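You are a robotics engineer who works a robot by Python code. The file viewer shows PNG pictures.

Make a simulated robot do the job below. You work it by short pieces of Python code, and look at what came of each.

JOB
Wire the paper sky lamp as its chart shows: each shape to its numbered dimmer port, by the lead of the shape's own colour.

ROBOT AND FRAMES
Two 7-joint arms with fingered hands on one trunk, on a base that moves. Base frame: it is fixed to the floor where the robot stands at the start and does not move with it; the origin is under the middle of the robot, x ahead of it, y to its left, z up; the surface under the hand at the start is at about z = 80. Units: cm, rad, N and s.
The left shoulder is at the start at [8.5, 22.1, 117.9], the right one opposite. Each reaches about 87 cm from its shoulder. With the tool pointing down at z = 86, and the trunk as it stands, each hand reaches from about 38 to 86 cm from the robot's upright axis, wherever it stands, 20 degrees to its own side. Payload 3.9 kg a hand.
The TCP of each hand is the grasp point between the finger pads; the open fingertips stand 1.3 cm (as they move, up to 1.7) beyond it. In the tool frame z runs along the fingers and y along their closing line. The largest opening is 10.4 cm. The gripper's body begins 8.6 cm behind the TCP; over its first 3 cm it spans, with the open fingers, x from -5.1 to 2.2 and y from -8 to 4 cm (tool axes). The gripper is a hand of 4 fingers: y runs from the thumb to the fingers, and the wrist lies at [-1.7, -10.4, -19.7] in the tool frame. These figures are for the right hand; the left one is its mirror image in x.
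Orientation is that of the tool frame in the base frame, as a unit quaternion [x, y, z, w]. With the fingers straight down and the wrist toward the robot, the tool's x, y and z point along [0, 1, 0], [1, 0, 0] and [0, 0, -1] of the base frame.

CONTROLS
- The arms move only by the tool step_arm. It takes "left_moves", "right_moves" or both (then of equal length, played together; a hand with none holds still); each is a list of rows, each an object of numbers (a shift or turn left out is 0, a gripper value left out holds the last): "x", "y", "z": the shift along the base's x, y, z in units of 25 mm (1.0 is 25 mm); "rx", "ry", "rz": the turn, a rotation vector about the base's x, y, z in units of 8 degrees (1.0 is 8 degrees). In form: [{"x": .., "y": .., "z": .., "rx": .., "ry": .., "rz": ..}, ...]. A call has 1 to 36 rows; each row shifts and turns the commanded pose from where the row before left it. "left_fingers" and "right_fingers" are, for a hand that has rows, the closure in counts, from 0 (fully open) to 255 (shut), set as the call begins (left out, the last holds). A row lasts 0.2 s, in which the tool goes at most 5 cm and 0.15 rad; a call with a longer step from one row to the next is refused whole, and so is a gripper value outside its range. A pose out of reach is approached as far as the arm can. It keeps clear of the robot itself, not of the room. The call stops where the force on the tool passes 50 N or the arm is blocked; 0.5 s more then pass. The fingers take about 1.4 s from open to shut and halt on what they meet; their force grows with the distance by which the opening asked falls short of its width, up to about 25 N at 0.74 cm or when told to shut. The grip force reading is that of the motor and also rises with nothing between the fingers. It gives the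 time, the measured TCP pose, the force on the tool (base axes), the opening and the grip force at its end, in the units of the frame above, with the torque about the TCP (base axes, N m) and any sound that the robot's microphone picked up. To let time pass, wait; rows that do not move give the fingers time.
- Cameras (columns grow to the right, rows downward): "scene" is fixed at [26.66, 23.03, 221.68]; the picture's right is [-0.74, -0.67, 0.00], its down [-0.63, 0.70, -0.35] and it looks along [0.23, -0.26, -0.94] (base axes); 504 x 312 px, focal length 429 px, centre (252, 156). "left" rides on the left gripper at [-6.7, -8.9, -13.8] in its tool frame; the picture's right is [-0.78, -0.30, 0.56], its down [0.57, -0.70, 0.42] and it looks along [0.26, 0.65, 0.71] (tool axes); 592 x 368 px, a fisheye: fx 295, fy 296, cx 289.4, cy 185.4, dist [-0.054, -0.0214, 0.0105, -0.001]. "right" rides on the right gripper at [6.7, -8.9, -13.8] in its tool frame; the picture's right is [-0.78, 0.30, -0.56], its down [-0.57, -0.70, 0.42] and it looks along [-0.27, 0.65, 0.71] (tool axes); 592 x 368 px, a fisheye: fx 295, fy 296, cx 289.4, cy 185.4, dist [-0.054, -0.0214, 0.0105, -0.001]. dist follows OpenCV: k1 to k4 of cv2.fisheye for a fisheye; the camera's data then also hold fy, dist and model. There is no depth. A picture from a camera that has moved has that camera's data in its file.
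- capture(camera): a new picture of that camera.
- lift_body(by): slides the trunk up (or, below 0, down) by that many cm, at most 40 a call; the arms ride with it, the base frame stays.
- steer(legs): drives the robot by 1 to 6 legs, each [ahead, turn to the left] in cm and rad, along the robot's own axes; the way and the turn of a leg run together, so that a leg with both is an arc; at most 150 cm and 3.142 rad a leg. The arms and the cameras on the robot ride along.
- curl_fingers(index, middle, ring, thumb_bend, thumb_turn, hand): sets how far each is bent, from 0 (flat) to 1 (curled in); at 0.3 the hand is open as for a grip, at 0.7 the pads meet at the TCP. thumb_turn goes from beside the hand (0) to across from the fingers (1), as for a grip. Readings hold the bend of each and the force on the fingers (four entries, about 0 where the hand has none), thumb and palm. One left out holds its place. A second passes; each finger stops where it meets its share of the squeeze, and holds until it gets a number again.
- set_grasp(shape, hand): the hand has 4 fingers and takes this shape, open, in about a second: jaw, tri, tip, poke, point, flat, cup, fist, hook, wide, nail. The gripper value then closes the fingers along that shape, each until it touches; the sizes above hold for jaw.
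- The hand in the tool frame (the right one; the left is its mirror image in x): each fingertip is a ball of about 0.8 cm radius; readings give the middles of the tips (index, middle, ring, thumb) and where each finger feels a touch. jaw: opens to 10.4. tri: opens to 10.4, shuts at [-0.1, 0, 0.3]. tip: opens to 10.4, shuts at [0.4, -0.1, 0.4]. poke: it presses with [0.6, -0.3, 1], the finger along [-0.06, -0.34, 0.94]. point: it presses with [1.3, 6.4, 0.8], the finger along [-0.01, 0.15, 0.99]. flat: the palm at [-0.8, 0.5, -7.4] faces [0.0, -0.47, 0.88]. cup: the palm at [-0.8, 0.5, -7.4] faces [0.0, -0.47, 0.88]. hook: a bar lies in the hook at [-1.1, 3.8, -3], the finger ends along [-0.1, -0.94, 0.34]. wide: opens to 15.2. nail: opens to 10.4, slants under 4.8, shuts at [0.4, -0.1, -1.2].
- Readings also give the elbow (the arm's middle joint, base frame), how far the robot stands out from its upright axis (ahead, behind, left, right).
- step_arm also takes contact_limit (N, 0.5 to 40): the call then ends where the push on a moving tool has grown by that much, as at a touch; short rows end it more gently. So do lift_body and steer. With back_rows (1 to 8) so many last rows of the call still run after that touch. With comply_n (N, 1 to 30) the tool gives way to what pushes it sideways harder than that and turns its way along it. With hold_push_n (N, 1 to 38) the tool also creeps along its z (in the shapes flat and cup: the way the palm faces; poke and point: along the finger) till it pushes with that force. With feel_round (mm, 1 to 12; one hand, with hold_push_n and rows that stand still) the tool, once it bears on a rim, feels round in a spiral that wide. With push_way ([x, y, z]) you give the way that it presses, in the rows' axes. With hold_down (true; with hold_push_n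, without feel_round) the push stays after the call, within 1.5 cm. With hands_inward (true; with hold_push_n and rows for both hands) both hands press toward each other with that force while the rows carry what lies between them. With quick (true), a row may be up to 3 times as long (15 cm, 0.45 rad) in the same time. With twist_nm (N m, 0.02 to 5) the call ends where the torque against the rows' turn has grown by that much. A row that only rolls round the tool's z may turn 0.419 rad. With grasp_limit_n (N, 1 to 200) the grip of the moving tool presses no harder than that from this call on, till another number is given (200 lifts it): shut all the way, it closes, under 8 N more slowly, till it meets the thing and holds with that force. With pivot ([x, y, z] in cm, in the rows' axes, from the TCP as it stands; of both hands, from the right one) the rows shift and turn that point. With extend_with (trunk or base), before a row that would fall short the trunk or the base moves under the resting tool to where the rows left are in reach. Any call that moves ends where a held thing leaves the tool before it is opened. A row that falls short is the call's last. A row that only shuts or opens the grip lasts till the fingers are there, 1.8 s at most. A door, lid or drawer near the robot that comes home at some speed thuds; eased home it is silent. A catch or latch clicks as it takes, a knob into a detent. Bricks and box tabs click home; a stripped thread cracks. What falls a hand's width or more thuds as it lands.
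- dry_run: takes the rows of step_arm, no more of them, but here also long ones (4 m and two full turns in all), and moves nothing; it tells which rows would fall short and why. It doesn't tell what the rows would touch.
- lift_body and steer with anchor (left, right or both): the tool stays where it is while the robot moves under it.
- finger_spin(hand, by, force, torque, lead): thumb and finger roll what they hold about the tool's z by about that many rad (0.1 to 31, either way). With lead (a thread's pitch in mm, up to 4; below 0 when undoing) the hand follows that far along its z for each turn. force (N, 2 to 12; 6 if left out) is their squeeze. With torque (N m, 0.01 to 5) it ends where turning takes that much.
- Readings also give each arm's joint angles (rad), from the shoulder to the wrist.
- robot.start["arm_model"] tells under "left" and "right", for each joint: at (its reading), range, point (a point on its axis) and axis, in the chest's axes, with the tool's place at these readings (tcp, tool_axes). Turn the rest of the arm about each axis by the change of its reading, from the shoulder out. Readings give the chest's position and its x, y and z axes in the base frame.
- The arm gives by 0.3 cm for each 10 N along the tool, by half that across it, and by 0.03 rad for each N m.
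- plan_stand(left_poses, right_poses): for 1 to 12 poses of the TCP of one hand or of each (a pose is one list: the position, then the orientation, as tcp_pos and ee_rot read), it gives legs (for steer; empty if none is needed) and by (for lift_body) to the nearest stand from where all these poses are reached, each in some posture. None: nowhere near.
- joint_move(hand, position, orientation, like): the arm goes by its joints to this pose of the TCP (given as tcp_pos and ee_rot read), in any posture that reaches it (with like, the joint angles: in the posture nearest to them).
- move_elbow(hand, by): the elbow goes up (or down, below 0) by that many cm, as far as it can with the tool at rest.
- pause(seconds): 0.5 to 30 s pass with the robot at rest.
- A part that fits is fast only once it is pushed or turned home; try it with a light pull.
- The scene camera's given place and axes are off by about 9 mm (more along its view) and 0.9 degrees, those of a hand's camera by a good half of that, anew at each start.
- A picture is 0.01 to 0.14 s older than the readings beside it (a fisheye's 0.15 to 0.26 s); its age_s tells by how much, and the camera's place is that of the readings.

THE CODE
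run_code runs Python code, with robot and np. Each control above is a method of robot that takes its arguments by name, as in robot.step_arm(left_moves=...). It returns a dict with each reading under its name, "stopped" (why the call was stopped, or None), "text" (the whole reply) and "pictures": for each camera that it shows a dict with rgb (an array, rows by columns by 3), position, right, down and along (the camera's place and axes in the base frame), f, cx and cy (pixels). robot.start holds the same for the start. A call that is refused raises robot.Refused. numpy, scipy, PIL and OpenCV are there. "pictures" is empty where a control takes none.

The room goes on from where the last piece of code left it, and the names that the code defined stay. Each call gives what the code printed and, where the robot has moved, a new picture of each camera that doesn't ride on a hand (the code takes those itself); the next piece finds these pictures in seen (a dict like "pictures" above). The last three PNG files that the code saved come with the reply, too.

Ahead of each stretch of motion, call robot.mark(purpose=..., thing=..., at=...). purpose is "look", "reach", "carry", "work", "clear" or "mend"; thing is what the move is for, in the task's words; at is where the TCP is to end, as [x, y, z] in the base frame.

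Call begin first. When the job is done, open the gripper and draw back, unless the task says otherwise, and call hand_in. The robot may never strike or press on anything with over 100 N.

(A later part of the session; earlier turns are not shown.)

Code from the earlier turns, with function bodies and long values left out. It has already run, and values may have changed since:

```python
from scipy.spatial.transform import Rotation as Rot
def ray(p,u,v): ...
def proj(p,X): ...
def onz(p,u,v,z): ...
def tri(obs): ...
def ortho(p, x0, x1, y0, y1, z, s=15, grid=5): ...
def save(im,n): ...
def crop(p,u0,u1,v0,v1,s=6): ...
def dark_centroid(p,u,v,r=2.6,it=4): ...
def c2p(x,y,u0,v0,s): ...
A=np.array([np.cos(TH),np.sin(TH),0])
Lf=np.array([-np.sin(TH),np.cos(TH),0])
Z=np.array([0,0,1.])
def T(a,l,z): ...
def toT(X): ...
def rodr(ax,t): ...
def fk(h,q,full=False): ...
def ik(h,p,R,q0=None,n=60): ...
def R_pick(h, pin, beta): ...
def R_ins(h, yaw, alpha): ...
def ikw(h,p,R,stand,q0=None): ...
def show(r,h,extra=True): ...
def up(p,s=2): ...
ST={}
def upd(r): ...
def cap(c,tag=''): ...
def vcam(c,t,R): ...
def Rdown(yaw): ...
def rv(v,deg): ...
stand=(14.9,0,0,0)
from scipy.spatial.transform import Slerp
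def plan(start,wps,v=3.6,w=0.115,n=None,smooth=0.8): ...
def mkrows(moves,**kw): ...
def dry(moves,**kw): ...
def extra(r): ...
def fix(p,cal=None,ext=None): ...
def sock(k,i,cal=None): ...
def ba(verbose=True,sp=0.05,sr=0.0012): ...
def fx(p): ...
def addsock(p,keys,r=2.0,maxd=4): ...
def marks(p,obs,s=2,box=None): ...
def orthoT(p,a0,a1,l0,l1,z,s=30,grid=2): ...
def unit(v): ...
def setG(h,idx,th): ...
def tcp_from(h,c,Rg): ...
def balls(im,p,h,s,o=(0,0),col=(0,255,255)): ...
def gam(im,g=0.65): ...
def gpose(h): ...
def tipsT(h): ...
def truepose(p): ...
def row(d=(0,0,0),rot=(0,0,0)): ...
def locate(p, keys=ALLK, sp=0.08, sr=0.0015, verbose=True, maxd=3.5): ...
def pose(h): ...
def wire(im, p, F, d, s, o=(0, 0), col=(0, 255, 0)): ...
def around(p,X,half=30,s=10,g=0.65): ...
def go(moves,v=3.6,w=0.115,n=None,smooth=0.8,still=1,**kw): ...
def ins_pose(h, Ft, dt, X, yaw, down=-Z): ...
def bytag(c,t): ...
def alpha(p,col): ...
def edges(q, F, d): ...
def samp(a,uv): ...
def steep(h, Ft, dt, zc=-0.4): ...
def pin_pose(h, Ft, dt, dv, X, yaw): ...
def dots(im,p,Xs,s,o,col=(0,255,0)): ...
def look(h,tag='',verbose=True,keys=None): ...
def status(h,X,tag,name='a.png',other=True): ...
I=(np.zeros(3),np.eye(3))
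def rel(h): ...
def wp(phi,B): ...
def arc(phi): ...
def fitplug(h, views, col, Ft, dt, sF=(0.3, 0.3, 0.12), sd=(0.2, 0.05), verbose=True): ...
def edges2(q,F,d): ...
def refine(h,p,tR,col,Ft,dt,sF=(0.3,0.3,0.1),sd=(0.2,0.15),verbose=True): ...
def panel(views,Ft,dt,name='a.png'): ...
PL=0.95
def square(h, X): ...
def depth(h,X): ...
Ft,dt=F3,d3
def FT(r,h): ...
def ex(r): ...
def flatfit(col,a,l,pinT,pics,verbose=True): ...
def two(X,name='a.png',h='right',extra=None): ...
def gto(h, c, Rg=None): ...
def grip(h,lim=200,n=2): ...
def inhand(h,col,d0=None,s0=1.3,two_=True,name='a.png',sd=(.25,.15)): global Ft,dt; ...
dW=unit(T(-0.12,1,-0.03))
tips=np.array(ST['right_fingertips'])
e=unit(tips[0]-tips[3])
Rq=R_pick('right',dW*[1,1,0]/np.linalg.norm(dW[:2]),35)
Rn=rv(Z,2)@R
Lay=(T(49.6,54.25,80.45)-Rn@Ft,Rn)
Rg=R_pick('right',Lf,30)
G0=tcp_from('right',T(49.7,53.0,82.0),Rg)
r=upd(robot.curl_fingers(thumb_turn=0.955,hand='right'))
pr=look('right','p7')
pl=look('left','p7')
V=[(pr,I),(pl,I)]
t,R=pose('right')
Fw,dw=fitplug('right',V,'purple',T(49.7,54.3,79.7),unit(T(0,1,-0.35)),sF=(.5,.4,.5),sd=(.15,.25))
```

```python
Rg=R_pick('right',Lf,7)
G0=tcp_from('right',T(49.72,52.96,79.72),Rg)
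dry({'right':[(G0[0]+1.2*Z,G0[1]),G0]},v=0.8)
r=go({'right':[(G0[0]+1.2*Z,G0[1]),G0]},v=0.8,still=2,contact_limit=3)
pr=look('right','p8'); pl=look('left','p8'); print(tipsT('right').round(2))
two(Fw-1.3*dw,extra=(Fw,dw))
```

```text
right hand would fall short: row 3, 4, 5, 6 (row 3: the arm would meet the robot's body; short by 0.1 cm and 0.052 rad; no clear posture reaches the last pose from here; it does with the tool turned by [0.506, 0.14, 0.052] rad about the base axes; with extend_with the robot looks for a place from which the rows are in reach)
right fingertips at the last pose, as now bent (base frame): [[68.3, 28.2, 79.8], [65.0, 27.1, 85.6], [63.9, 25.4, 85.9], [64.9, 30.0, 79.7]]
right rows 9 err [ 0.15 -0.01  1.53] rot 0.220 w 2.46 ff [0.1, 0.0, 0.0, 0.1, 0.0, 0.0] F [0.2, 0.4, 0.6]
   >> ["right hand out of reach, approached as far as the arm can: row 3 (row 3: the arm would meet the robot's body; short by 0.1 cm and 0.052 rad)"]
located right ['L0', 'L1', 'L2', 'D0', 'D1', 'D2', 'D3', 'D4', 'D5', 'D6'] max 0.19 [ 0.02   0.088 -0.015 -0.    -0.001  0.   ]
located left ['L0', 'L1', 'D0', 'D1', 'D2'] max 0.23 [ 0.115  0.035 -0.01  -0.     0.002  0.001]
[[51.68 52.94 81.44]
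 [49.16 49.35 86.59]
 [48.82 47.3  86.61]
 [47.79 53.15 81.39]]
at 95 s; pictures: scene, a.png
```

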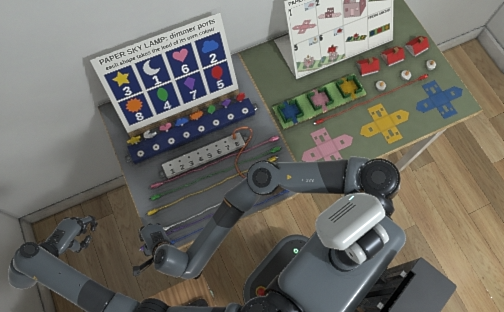

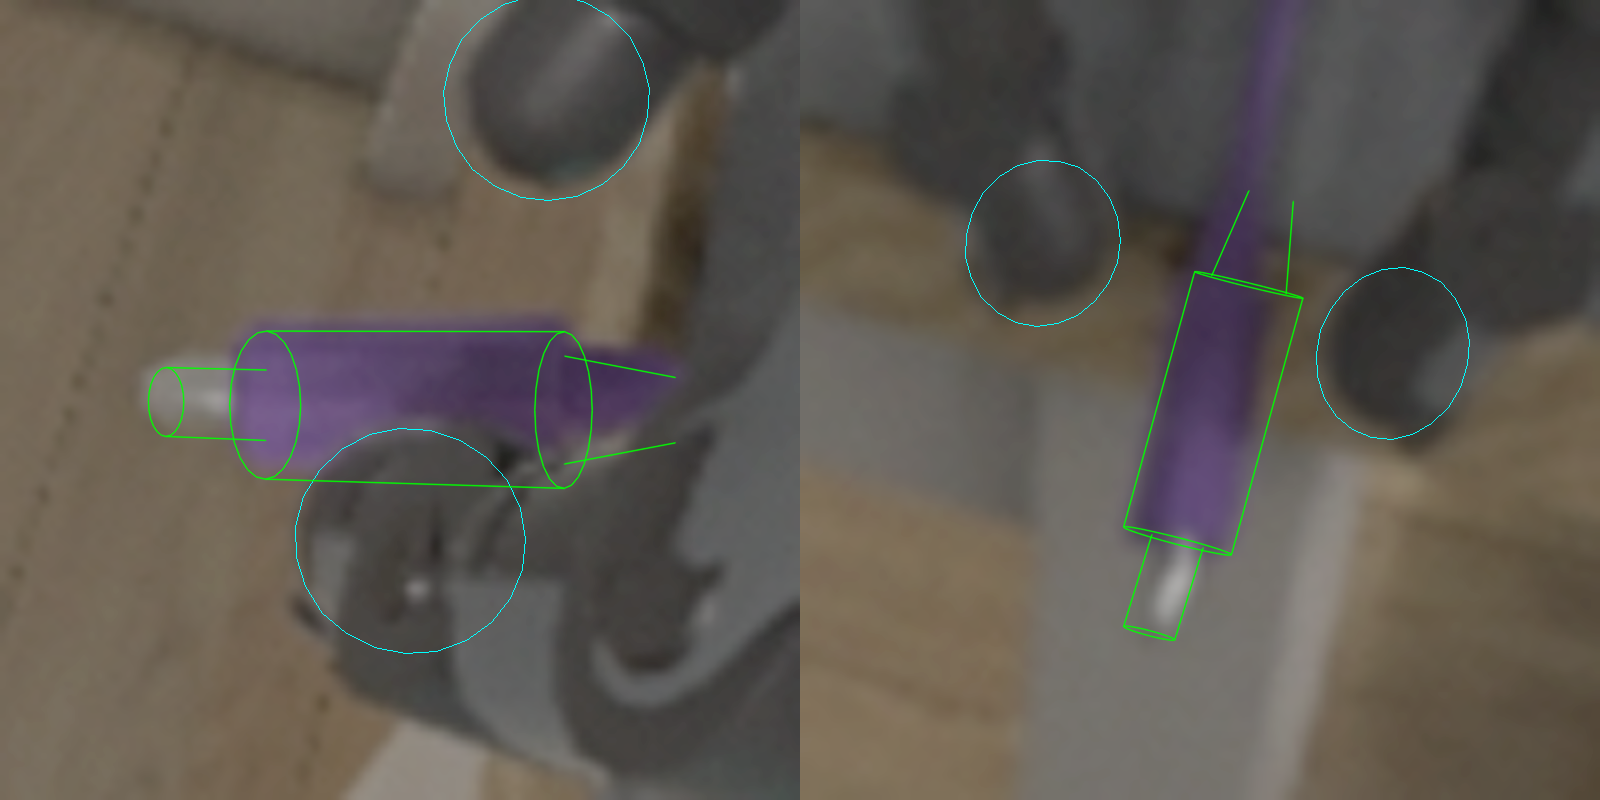

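```python
def okdry(moves,**kw):
    r=robot.dry_run(**mkrows(moves,**kw)); ok='every row is in reach' in r['text']
    if not ok: print('DRY:',r['text'].split('\n')[0])
    return ok
V=[(pr,I),(pl,I)]
Fw,dw=fitplug('right',V[:1],'purple',Fw,dw,sF=(.2,.3,.03),sd=(.15,.02)); print(toT(Fw).round(2),toT(dw).round(3))
nrm=unit(np.cross(A,dw)); nrm=nrm if nrm[2]<0 else -nrm
cP=Fw-1.5*dw+0.15*nrm; print(toT(cP))
for b in (21,23,26):
    G0=tcp_from('right',cP,R_pick('right',Lf,b))
    if okdry({'right':[G0]},v=0.7):
        print('beta',b); r=go({'right':[G0]},v=0.7,still=2,contact_limit=3); break
pr=look('right','p9'); pl=look('left','p9'); print(tipsT('right').round(2))
two(Fw-1.3*dw,extra=(Fw,dw))
```

```text
fit [-0.034 -0.04   0.003 -0.007  0.002] Ft [67.   30.32 79.05] dt [ 0.328  0.765 -0.554] cost -16.0
[49.63 54.27 79.05] [-0.     0.832 -0.554]
[49.63491338 52.93796958 79.75317319]
DRY: right hand would fall short: row 3, 4 (row 3: the arm would meet the robot's body; short by 0.5 cm and 0.0 rad; the last pose is in reach with the trunk moved by -5.0 cm; with extend_with the robot looks for a place from which the rows are in reach)
beta 23
right rows 7 err [0.04 0.02 0.05] rot 0.008 w 2.46 ff [0.0, 0.1, 0.0, 0.0, 0.0, 0.1] F [-0.9, 1.0, 0.4]
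located right ['L0', 'L1', 'L2', 'D0', 'D1', 'D2', 'D3', 'D4', 'D5'] max 0.25 [ 0.054 -0.051 -0.101  0.     0.001  0.   ]
located left ['L0', 'L1', 'D0', 'D1', 'D2'] max 0.31 [ 0.112  0.011  0.02  -0.     0.002  0.   ]
[[51.61 52.8  79.82]
 [49.06 48.91 84.73]
 [48.73 46.86 84.63]
 [47.73 53.01 79.75]]
at 97 s; pictures: scene, a.png
```

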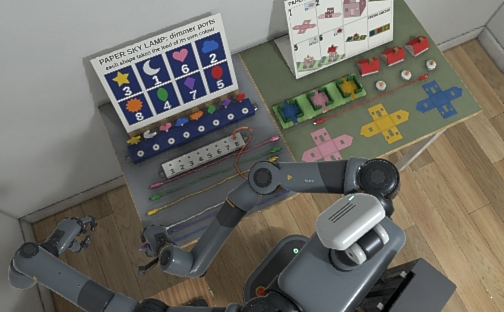

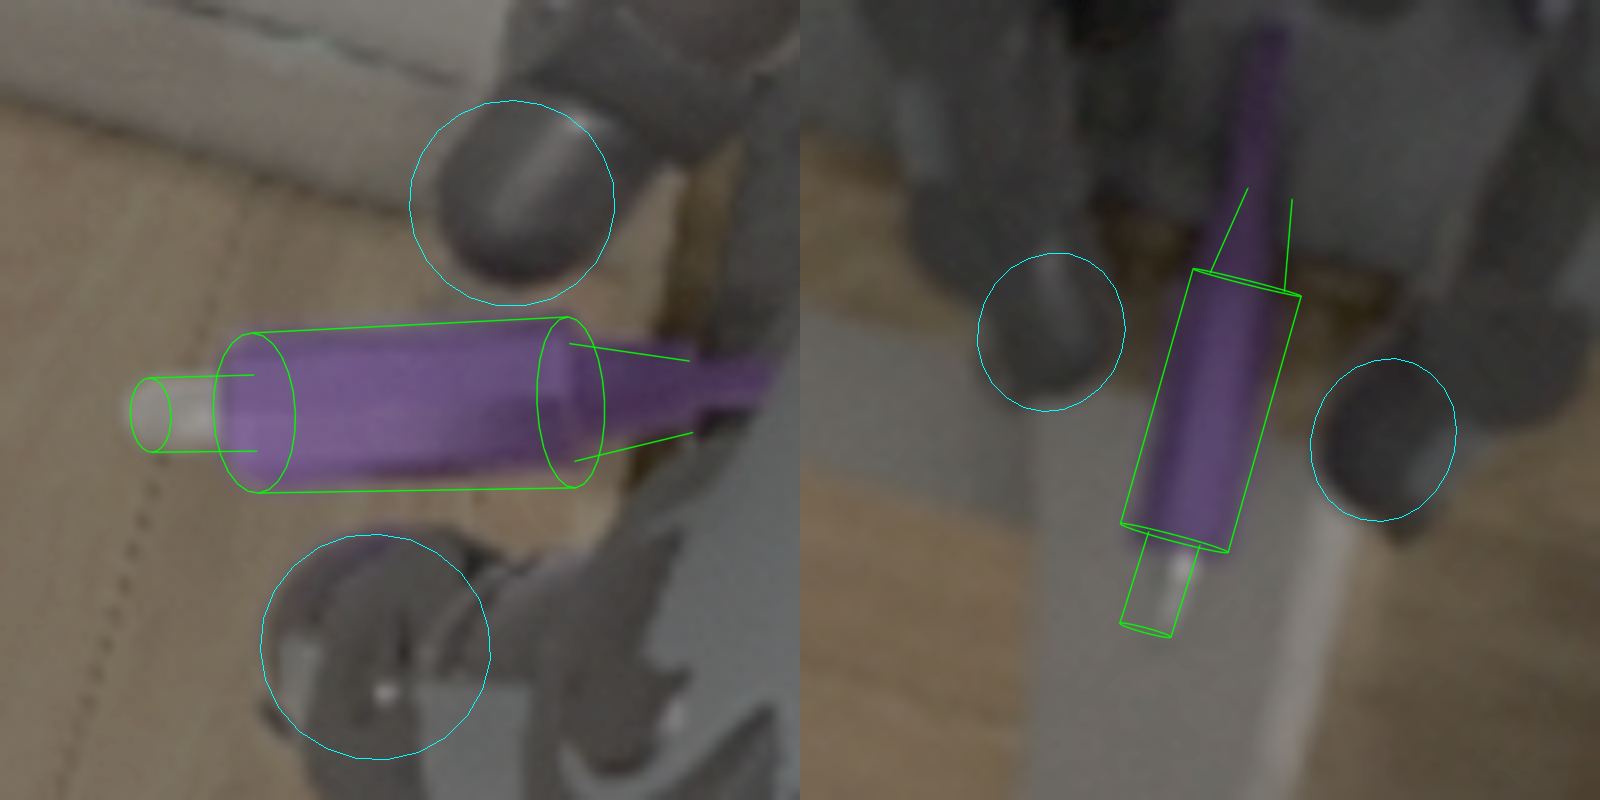

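```python
r=upd(robot.curl_fingers(index=0.76,thumb_bend=0.76,hand='right')); show(r,'right'); print(ex(r),r.get('right_touch'))
r=upd(robot.pause(seconds=0.5)); show(r,'right'); print(ex(r),r.get('right_touch'))
pr=look('right','p10'); pl=look('left','p10'); print(tipsT('right').round(2))
two(Fw-1.3*dw,extra=(Fw,dw))
```

```text
t 97.7 stopped None
right tcp [66.34 28.39 79.88] T [49.79 52.23 79.88] F [-0.7, 0.1, -1.0] M [0.03, 0.02, 0.0] w 0.71 gf 11.6
 bend [0.65, 1.0, 1.0, 0.73, 0.98] ff [12.0, 0.0, 0.0, 0.0, 12.1, 0.0] tips [[0.79, 1.58, 0.36], [-1.12, -0.27, -5.75], [-3.07, -0.36, -6.47], [0.61, -0.6, 0.22]] 
 q [1.363, -0.234, -1.758, 1.059, 0.656, -1.309, 2.571] elb [46.88, -7.01, 108.69]
[] [[0.71, 1.11, 0.36], None, None, [0.75, -0.08, 0.16]]
t 98.2 stopped None
right tcp [66.34 28.39 79.88] T [49.79 52.23 79.88] F [1.0, -0.1, 0.3] M [-0.04, -0.01, 0.02] w 0.71 gf 12.6
 bend [0.65, 1.0, 1.0, 0.73, 0.98] ff [12.2, 0.1, 0.0, 0.0, 12.2, 0.0] tips [[0.79, 1.58, 0.34], [-1.12, -0.27, -5.75], [-3.07, -0.36, -6.47], [0.61, -0.6, 0.22]] 
 q [1.363, -0.234, -1.758, 1.059, 0.656, -1.307, 2.571] elb [46.88, -7.01, 108.69]
[] [[0.76, 1.07, 0.39], None, None, [0.66, 0.0, 0.24]]
located right ['L0', 'L2', 'D0', 'D1', 'D2', 'D3', 'D4', 'D5', 'D6'] max 0.17 [ 0.051 -0.051 -0.07   0.001  0.002  0.001]
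located left ['L0', 'L1', 'D0', 'D1', 'D2', 'D3'] max 0.26 [ 0.113  0.013  0.02  -0.     0.002  0.   ]
[[51.46 52.79 79.88]
 [49.1  48.9  84.72]
 [48.77 46.85 84.62]
 [49.27 52.84 79.91]]
at 98 s; pictures: scene, a.png
```

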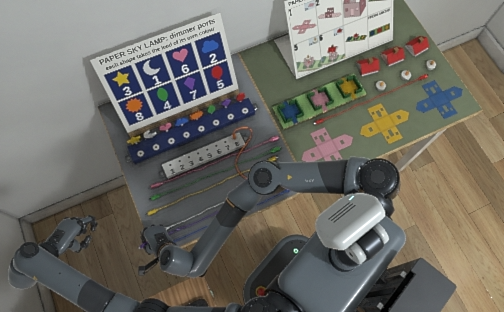

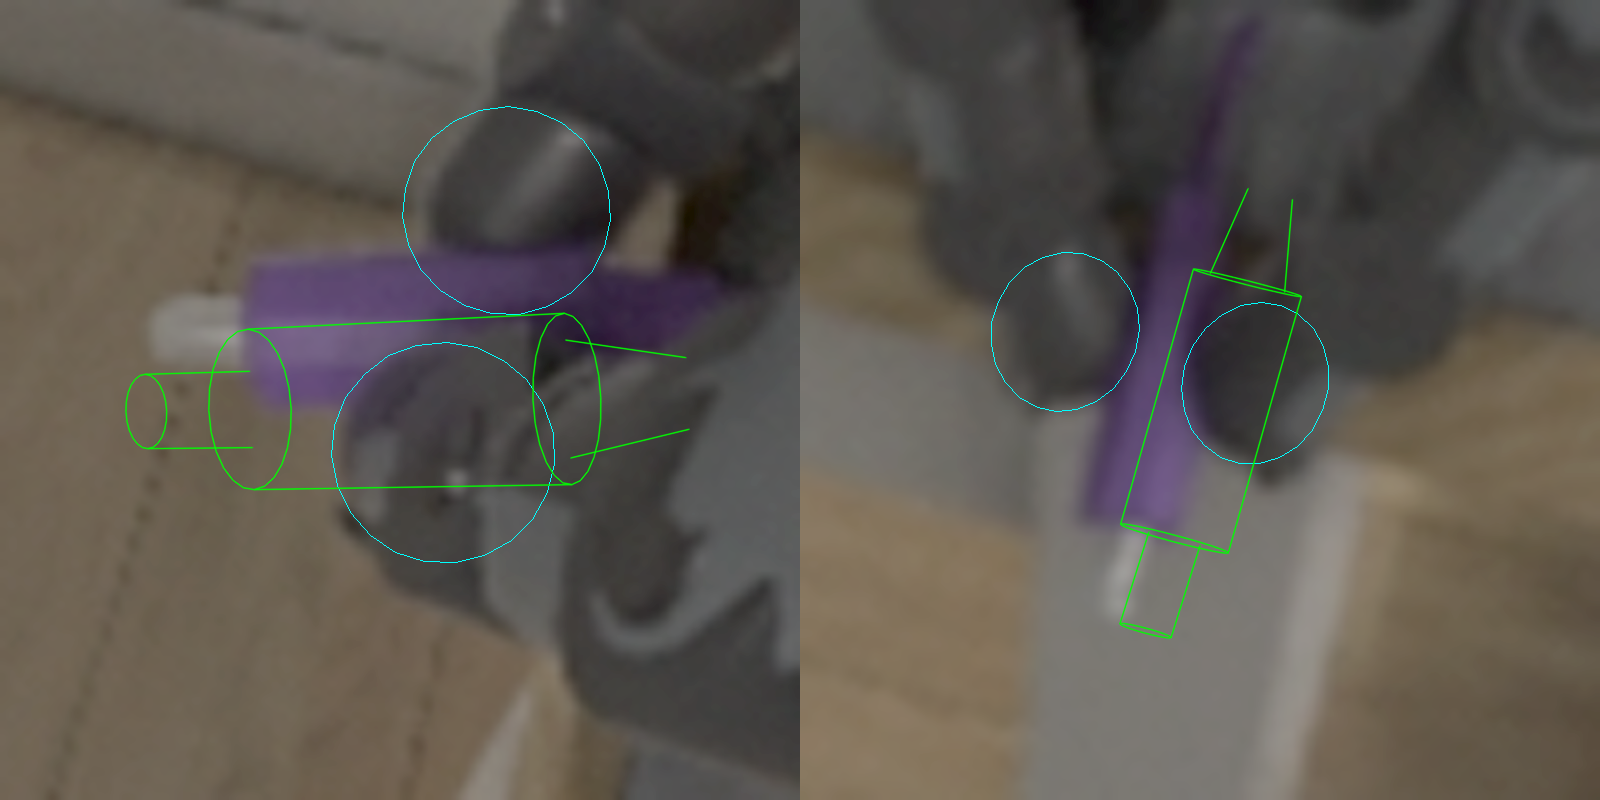

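```python
robot.mark(purpose='carry',thing='plug of the purple lead',at=(sock('D',6)+2.3*Z).round(1).tolist())
t,R=pose('right')
way=[(t+T(0,0,1.8),R),(t+T(2,-3.5,5.5),R)]
assert okdry({'right':way},v=1.8)
r=go({'right':way},v=1.8,still=0,grasp_limit_n=200)
r=upd(robot.curl_fingers(index=0.78,hand='right')); show(r,'right'); print(ex(r),r.get('right_touch'))
pr=look('right','p11'); pl=look('left','p11')
inhand('right','purple',dw,1.5)
```

```text
right rows 6 err [0.01 0.19 0.02] rot 0.004 w 0.7 ff [12.2, 0.0, 0.1, 0.0, 12.2, 0.0] F [0.1, -0.5, -0.2]
t 100.9 stopped None
right tcp [66.82 24.41 85.35] T [51.8  48.76 85.35] F [0.1, -1.5, -0.5] M [-0.02, -0.01, 0.02] w 0.71 gf 10.4
 bend [0.63, 1.0, 1.0, 0.73, 0.99] ff [10.7, 0.0, 0.1, 0.0, 10.8, 0.0] tips [[0.81, 1.72, 0.39], [-1.12, -0.27, -5.75], [-3.07, -0.36, -6.47], [0.58, -0.41, 0.09]] 
 q [1.403, -0.003, -1.649, 1.395, 0.634, -1.443, 2.562] elb [50.34, -12.29, 111.27]
[] [[0.76, 1.37, 0.3], None, None, [0.63, 0.08, 0.22]]
located right ['L0', 'L1', 'L2', 'L3', 'L4', 'L5', 'L6'] max 0.18 [ 0.126  0.048 -0.014 -0.     0.     0.002]
located left ['L0', 'L1', 'D0', 'D1', 'D2'] max 0.19 [ 0.103  0.013  0.017 -0.     0.002  0.001]
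fit [ 0.13   0.018 -0.071 -0.036 -0.028] Ft [1.63 0.33 1.5 ] dt [ 0.575 -0.165  0.801] cost -23.3
coarse dir [-0.06   0.856 -0.513]
pinch behind front 1.60, axis offset along closing -0.06, outward -0.03, angle to closing 0.6, alpha 36.1
refine [ 0.035 -0.074 -0.     0.01  -0.003 -0.906] n [17, 13, 1] med 0.91
fine dir [-0.07   0.854 -0.516] cam over plug 6.51
pinch behind front 1.64, axis offset along closing 0.00, outward -0.07, angle to closing 0.0, alpha 35.9
at 101 s; pictures: scene, a.png
```

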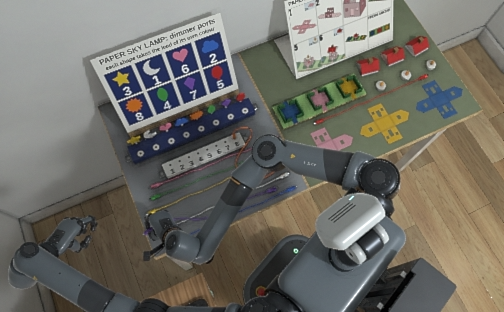

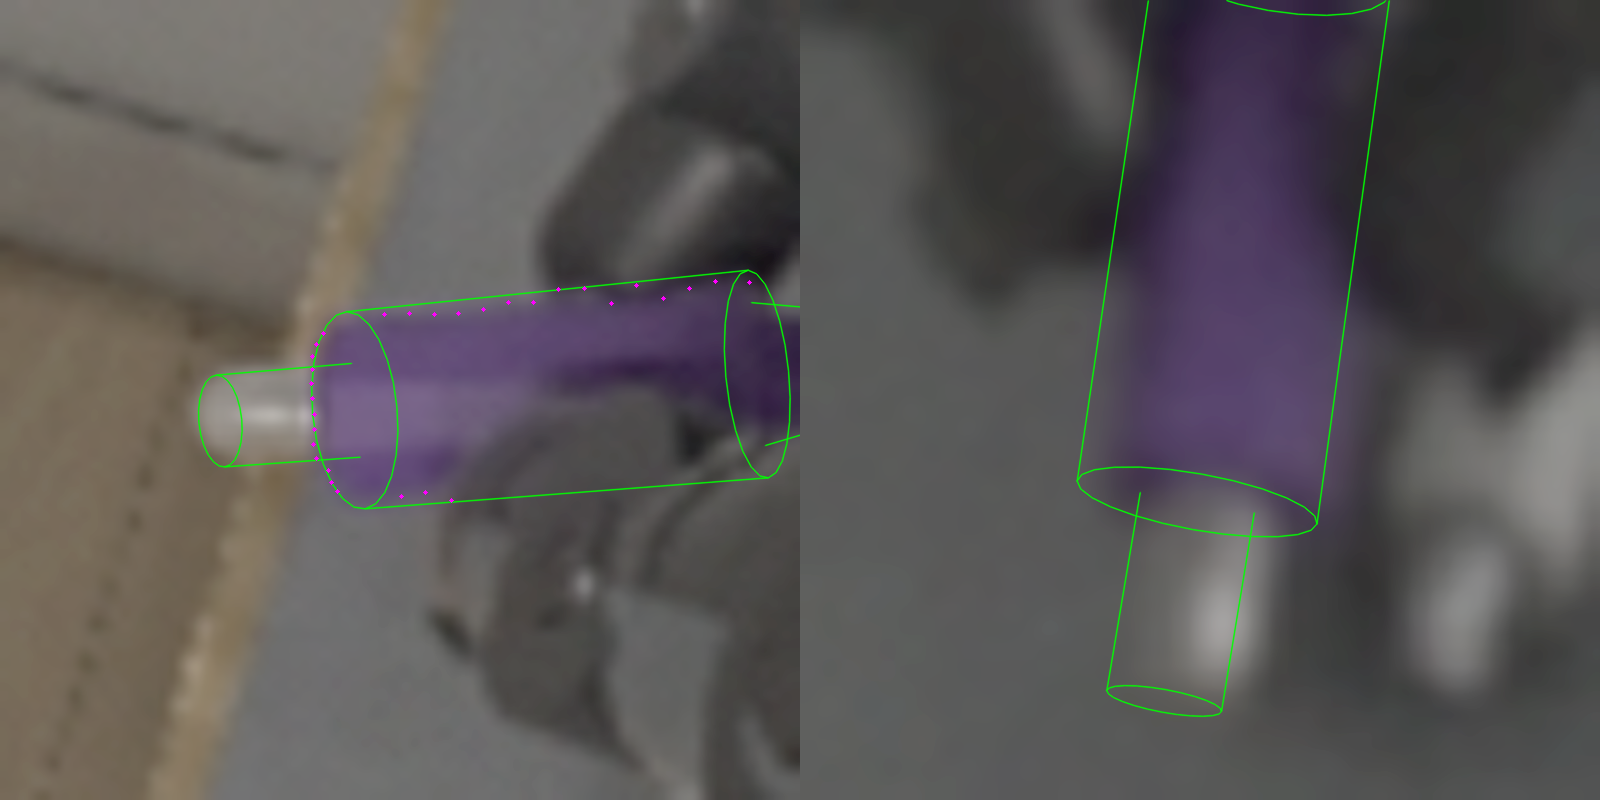

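```python
X=sock('D',6)
def carry_way(h,X,yaw,hover=0.7,via=()):
    t,R=pose(h); H=pin_pose(h,Ft,dt,dt,X+hover*Z,yaw); S_=Slerp([0,1],Rot.from_matrix([R,H[1]]))
    way=[(p_,S_(f).as_matrix()) for p_,f in via]+[(H[0]+T(-0.8,0,2.5),H[1]),H]
    return way
way=carry_way('right',X,-20,via=[(T(56,36,94),0.45),(T(62,21,95),0.9)])
print('cam',toT(vcam('right',*way[-1])['position']))
assert okdry({'right':way},v=3,w=0.11)
r=go({'right':way},v=3,w=0.11,still=2); show(r,'right')
pr=status('right',X,'p12','b.png'); pl=look('left','p12'); save(gam(up(pr)),'c.png')
t,R=pose('right'); panel([(pr,(t,R)),(pl,(t,R))],Ft,dt)
```

```text
cam [54.76196237 10.21756431 91.85731568]
right rows 22 err [-0.09  0.03 -0.06] rot 0.002 w 0.7 ff [10.4, 0.1, 0.0, 0.0, 10.3, 0.0] F [0.5, 0.2, 0.5]
t 105.5 stopped None
right tcp [ 70.87 -15.07  86.1 ] T [71.07 14.07 86.1 ] F [0.5, 0.2, 0.5] M [0.04, 0.02, 0.01] w 0.7 gf 10.6
 bend [0.63, 1.0, 1.0, 0.73, 0.99] ff [10.4, 0.1, 0.0, 0.0, 10.3, 0.0] tips [[0.81, 1.72, 0.39], [-1.12, -0.27, -5.75], [-3.07, -0.36, -6.47], [0.58, -0.41, 0.09]] 
 q [1.487, 1.176, -2.162, 2.131, -0.192, -0.908, 1.454] elb [44.38, -42.55, 122.1]
pin tip rel [-0.07 -0.04  0.71] pinch rel [-0.07 -0.05  2.76] cam z 91.90
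located left ['L0', 'L1', 'D0', 'D1', 'D2', 'D3', 'D4'] max 0.13 [ 0.158  0.001  0.025 -0.001  0.001  0.   ]
at 106 s; pictures: scene, b.png, c.png, a.png
```

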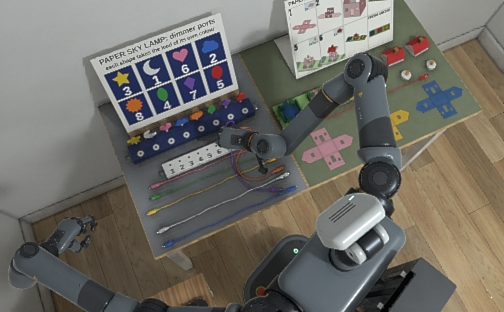

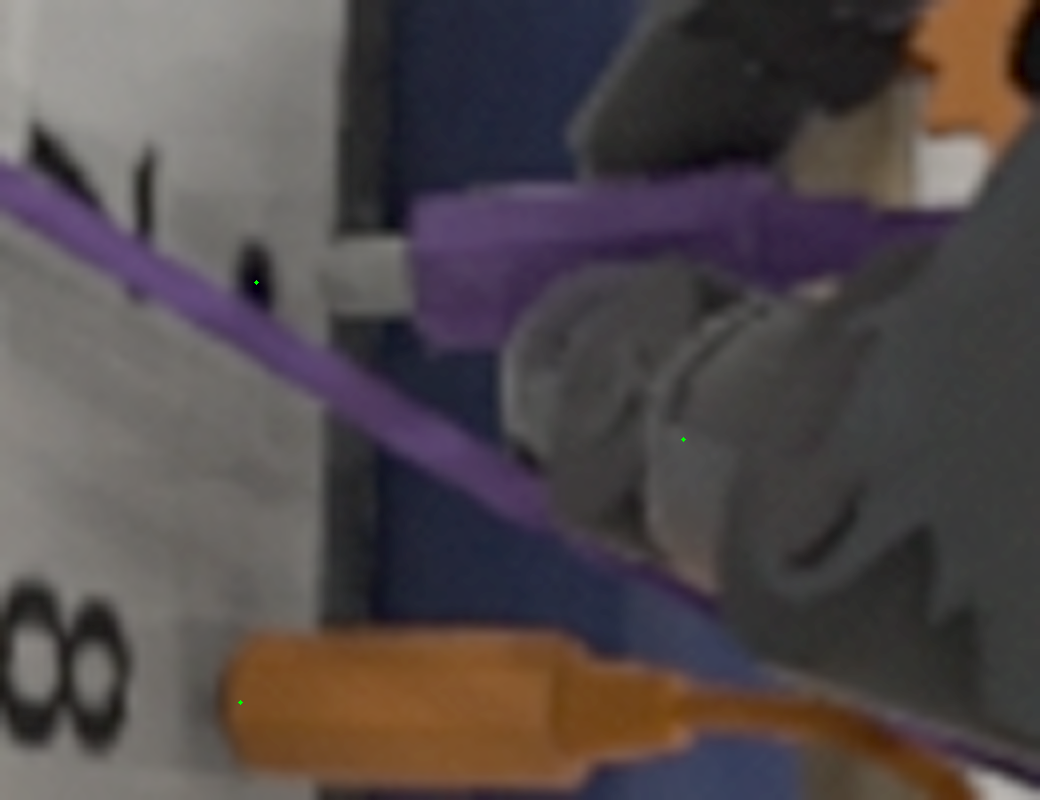

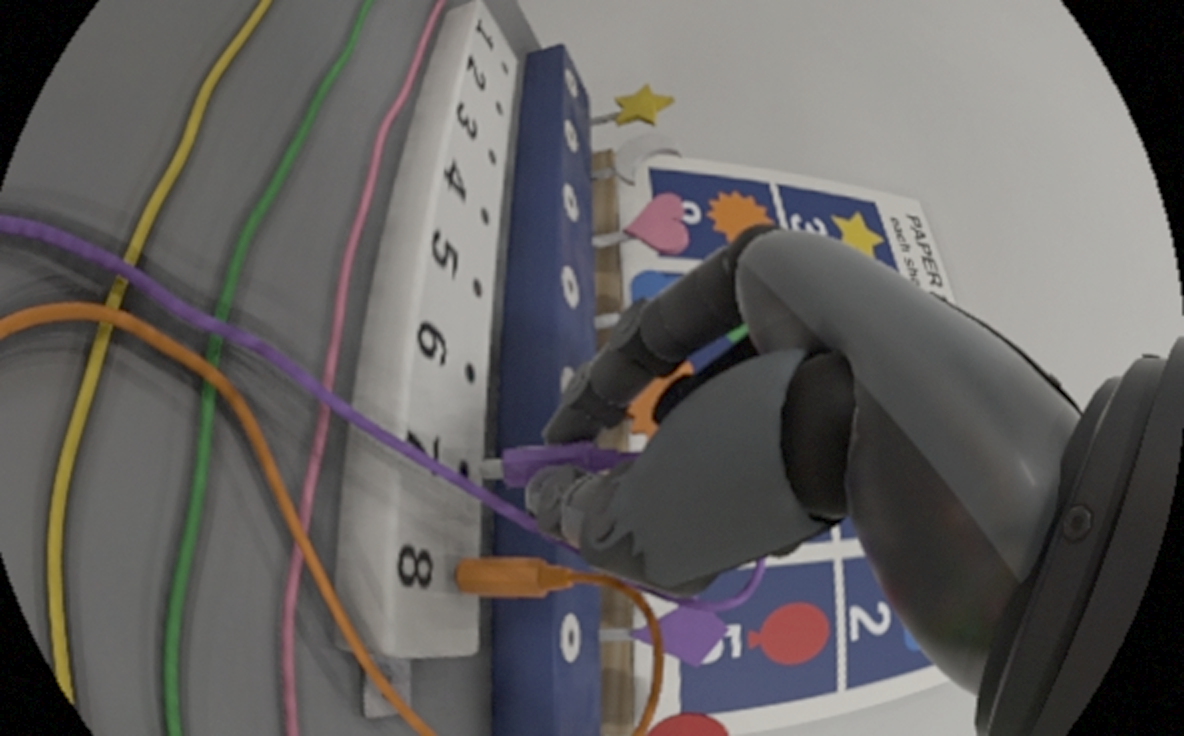

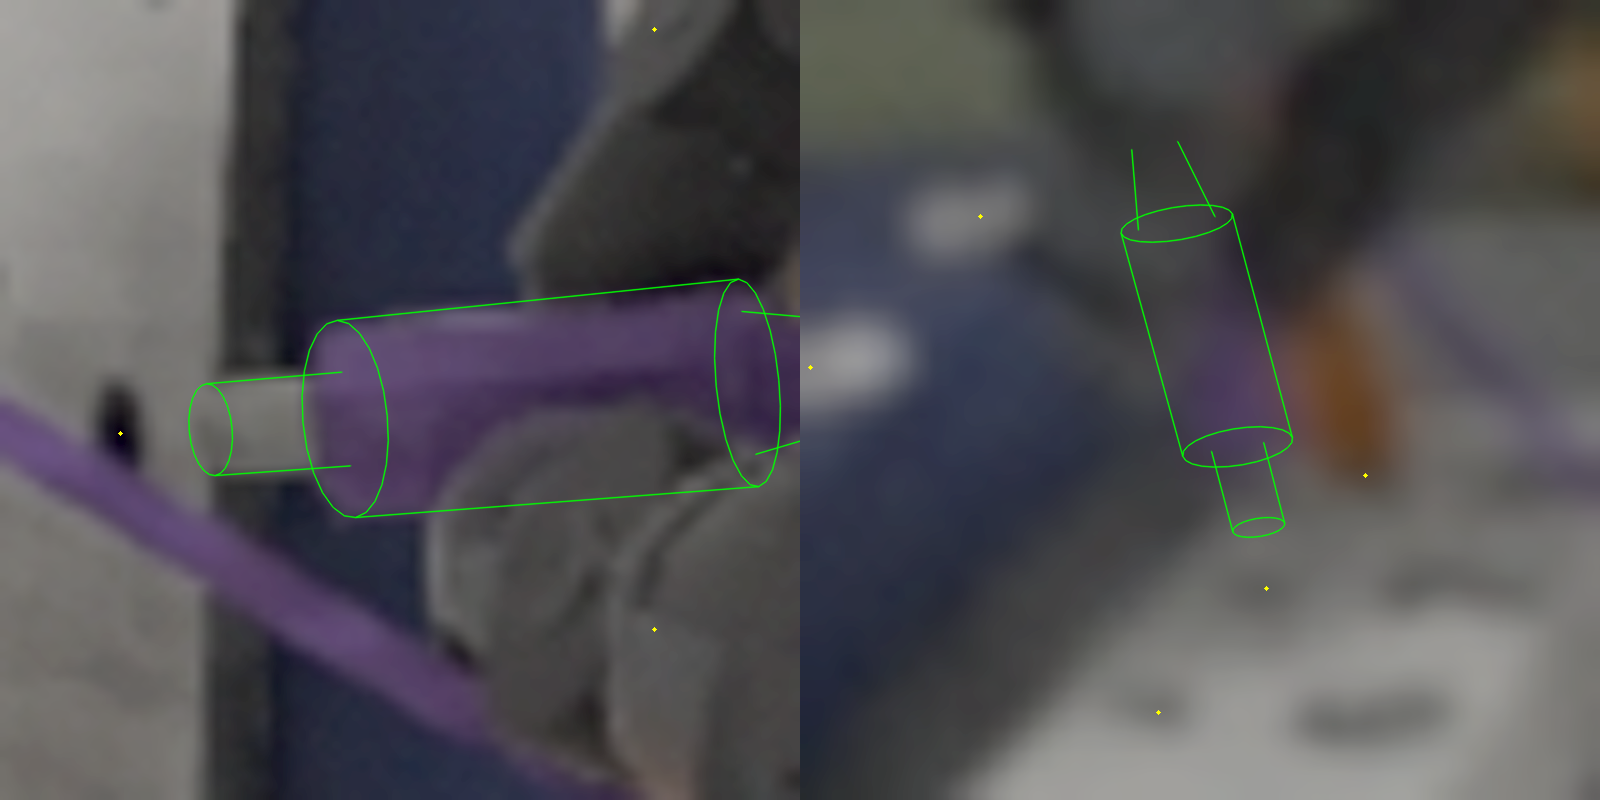

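```python
def recheck(h,col,X,sd=(.2,.05)):
    global Ft,dt
    own=pr if h=='right' else pl; t,R=pose(h)
    F3,d3=fitplug(h,[(own,(t,R))],col,Ft,dt,sF=(.2,.2,.03),sd=(.12,.015),verbose=False)
    Ft,dt=refine(h,own,(t,R),col,F3,d3,sF=(.3,.3,.03),sd=sd)
    print('dir',toT(R@dt).round(3),'tip rel',toT(t+R@(Ft+PL*dt)-X).round(2))
recheck('right','purple',X)
def enter(h,X,thing):
    robot.mark(purpose='work',thing=thing,at=square(h,X-0.85*Z)[0].round(1).tolist())
    a=mkrows({h:[square(h,X+0.2*Z)]},v=0.3,w=0.06)[h+'_moves']
    r=upd(robot.step_arm(**{h+'_moves':a+[row(T(0,0,-0.18))]*3+[row()]},contact_limit=3))
    print('enter',depth(h,X),FT(r,h),ex(r)); return r
r=enter('right',X,'plug of the purple lead into dimmer port 7')
pr=status('right',X,'p13','a.png')
if depth('right',X)[2]<-0.1:
    r=upd(robot.step_arm(right_moves=[row()]*8,hold_push_n=18,push_way=[0,0,-1],feel_round=1.5))
    print(depth('right',X),FT(r,'right'),r['right_finger forces'],ex(r),r['time_s'])
    pr=status('right',X,'p14','b.png')
```

```text
refine [-0.053  0.01  -0.011 -0.049 -0.212  0.058] n [17, 13, 2] med 1.37
dir [-0.212 -0.01  -0.977] tip rel [-0.55 -0.11  0.79]
enter [-0.12  0.05 -0.21] ('F', [0.2, -0.5, 0.7], 'mean', None) ["stopped in row 10 (right hand): the force on the tool changed by as much as was asked; the commanded pose now lies on the row's line, as far along as the tool got"]
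pin tip rel [-0.07  0.01 -0.11] pinch rel [-0.07  0.01  1.94] cam z 87.47
[-0.05  0.42 -1.58] ('F', [-1.8, -1.3, 5.6], 'mean', [-0.7, 0.1, 7.6]) [11.8, 0.1, 0.0, 0.0, 13.9, 0.0] ['the right tool went since the first touch: [-0.17, -0.15, -1.2]', 'heard: snap', 'stopped in row 8 (right hand): it sank and bears again, or is held from two sides; the commanded pose is now the measured one'] 120.9
pin tip rel [-0.04  0.38 -1.48] pinch rel [-0.08  0.07  0.54] cam z 84.97
at 121 s; pictures: scene, a.png, b.png
```

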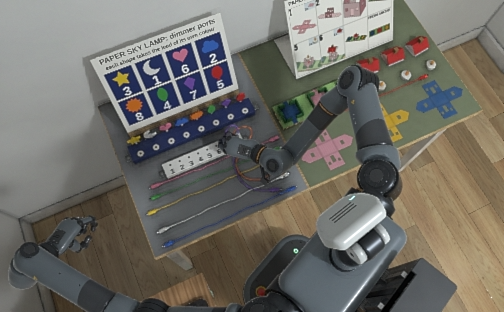

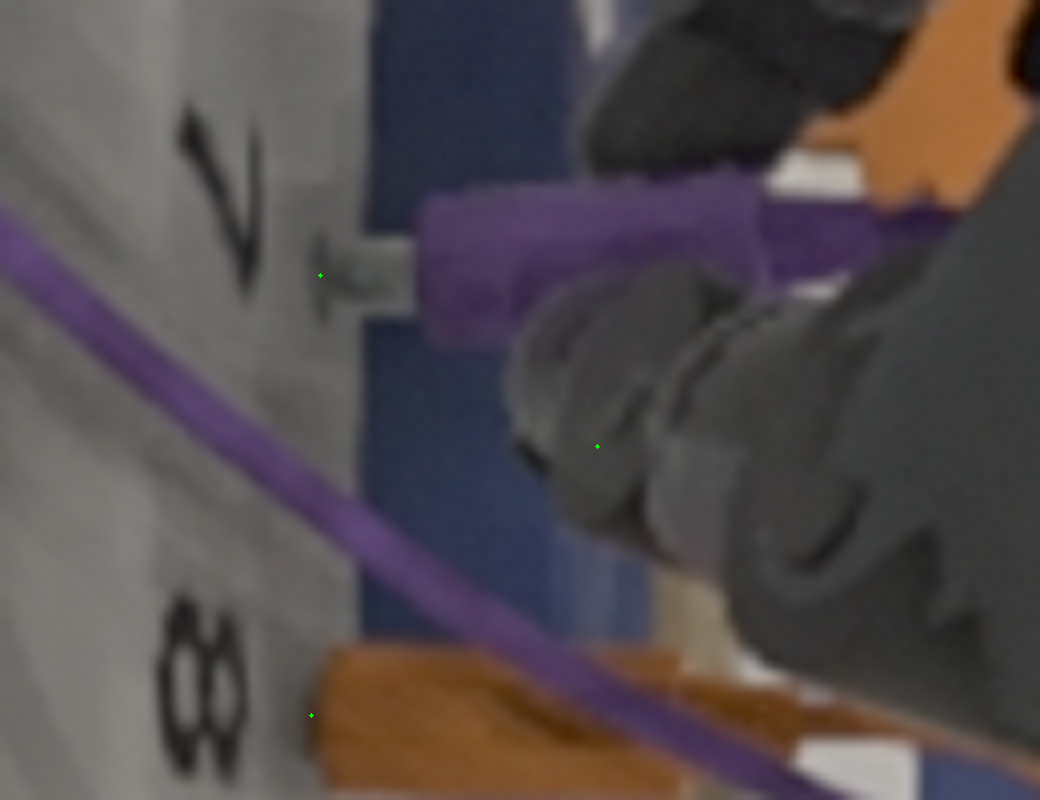

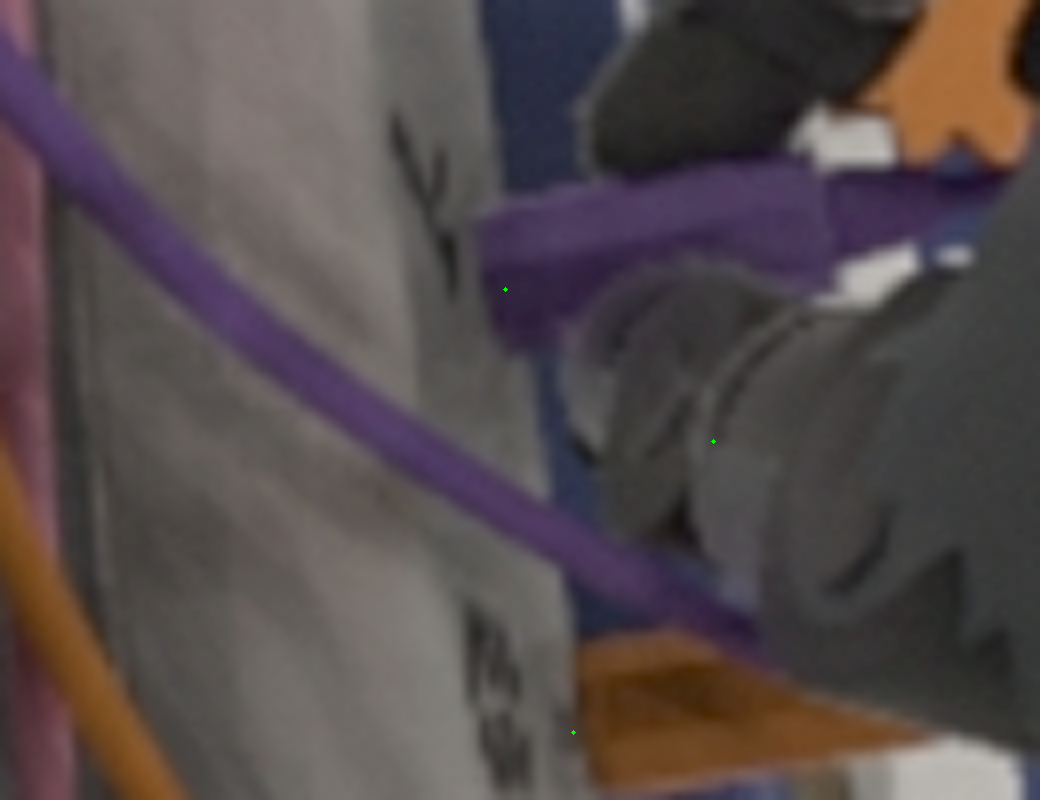

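```python
r=upd(robot.step_arm(right_moves=[row(T(0,0,0.17))]*2+[row()]*2))
print(depth('right',X),FT(r,'right'),r['right_finger forces'],ex(r))
if r['right_mean force'][2]>-2:
    r=upd(robot.step_arm(right_moves=[row(T(0,0,0.12))]+[row()]*2)); print(depth('right',X),FT(r,'right'),r['right_finger forces'],ex(r))
pr=status('right',X,'p15','b.png')
```

```text
[-0.06  0.35 -1.41] ('F', [-1.6, -0.9, -0.6], 'mean', [-2.1, -1.0, -0.2]) [12.0, 0.0, 0.0, 0.0, 13.8, 0.1] []
[-0.06  0.33 -1.37] ('F', [-1.4, -0.5, -1.8], 'mean', [-1.3, -0.3, -1.4]) [12.0, 0.0, 0.0, 0.0, 13.0, 0.2] []
pin tip rel [ 0.    0.26 -1.38] pinch rel [-0.04 -0.03  0.65] cam z 85.05
at 122 s; pictures: scene, b.png
```

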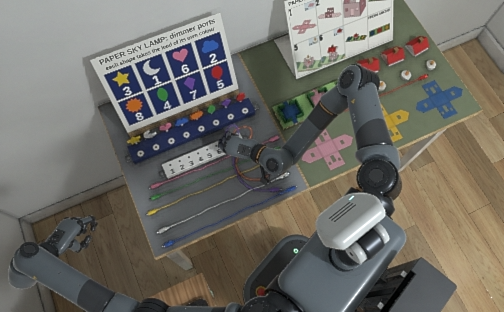

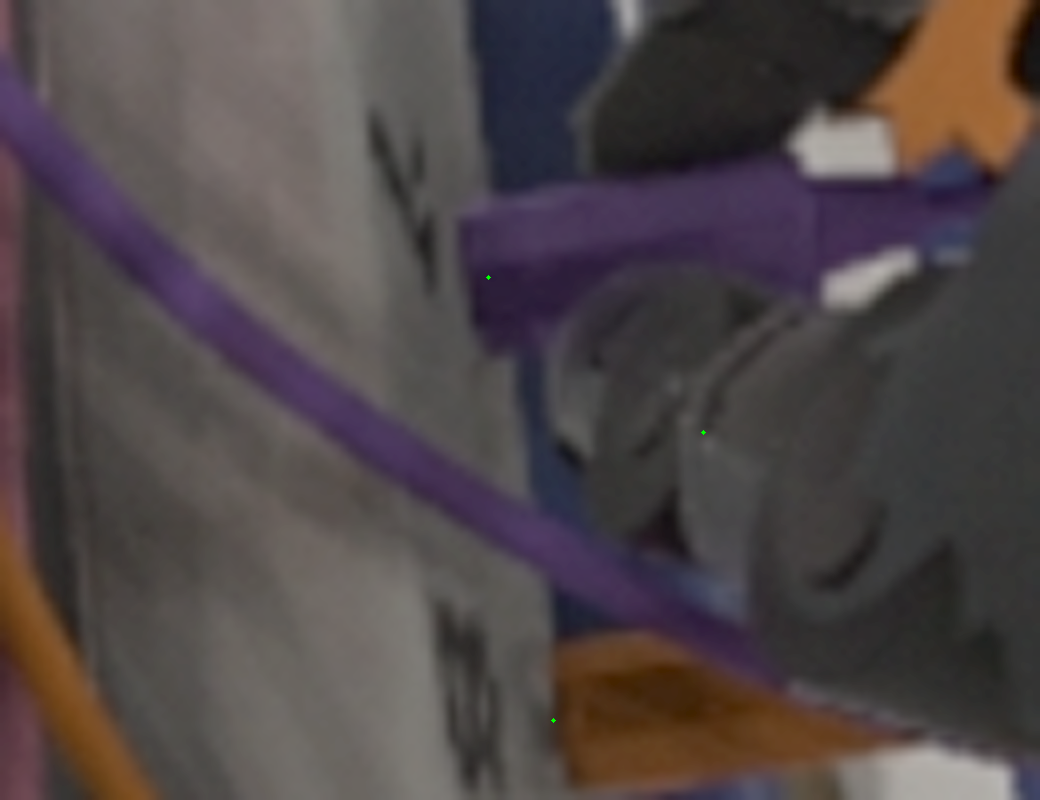

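```python
r=upd(robot.step_arm(right_moves=[row(T(0,0,0.12))]+[row()]*2)); print(depth('right',X),FT(r,'right'),r['right_finger forces'],ex(r))
t,R=pose('right')
robot.mark(purpose='clear',thing='plug of the purple lead',at=(t+T(-2.5,-1.5,2.5)).round(1).tolist())
r=upd(robot.curl_fingers(index=0.59,thumb_bend=0.66,hand='right')); show(r,'right'); print(ex(r))
X8=sock('D',7)
Rg=R_ins('right',0,40)
Hh=tcp_from('right',X8+T(-2.4,0,4.3),Rg)
way=[(t+T(-2.0,0.3,1.8),R),Hh]
assert okdry({'right':way},v=1.3)
r=go({'right':way},v=1.3,still=2)
pr=look('right','q1'); pl=look('left','q1'); ps=cap('scene'); print(tipsT('right').round(2))
a,o,s=around(pr,X8+T(0,1.7,1.3),55,8,0.6); wire(a,pr,X8,-Z,s,o); wire(a,pr,X,-Z,s,o); b,o,s=around(pl,X8+T(0,1.7,1.3),40,11,0.6)
save(np.concatenate([a,b],1),'a.png'); save(gam(up(pr)),'b.png')
```

```text
[-0.08  0.3  -1.28] ('F', [-0.9, -0.7, -3.9], 'mean', [-1.3, -0.6, -3.9]) [11.8, 0.0, 0.1, 0.0, 13.0, 0.0] []
t 124.4 stopped None
right tcp [ 70.8  -14.57  84.58] T [70.81 14.51 84.58] F [-0.1, 6.6, 3.3] M [0.0, 0.07, -0.06] w 2.91 gf 4.1
 bend [0.59, 1.0, 1.0, 0.64, 1.0] ff [0.1, 0.0, 0.0, 0.0, 8.5, 0.1] tips [[0.88, 2.23, 0.39], [-1.12, -0.27, -5.75], [-3.07, -0.36, -6.47], [0.2, -2.18, 0.32]] 
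 q [1.262, 1.082, -2.114, 2.011, -0.579, -1.175, 1.646] elb [44.86, -41.87, 116.31]
[]
right rows 10 err [ 0.17 -0.59 -0.5 ] rot 0.006 w 4.21 ff [0.0, 0.0, 0.0, 0.0, 0.1, 0.1] F [0.9, -0.2, -1.0]
located right ['D0', 'D1', 'D2', 'D3', 'D4', 'D5'] max 0.42 [-0.013  0.082 -0.143  0.001 -0.    -0.001]
located left ['L0', 'L1', 'D0', 'D1', 'D2', 'D3', 'D4'] max 0.10 [ 0.123  0.003  0.007 -0.     0.002  0.   ]
[[68.73 13.39 86.3 ]
 [66.2  10.43 92.03]
 [67.23 10.09 93.8 ]
 [68.93  7.66 86.07]]
at 127 s; pictures: scene, a.png, b.png
```

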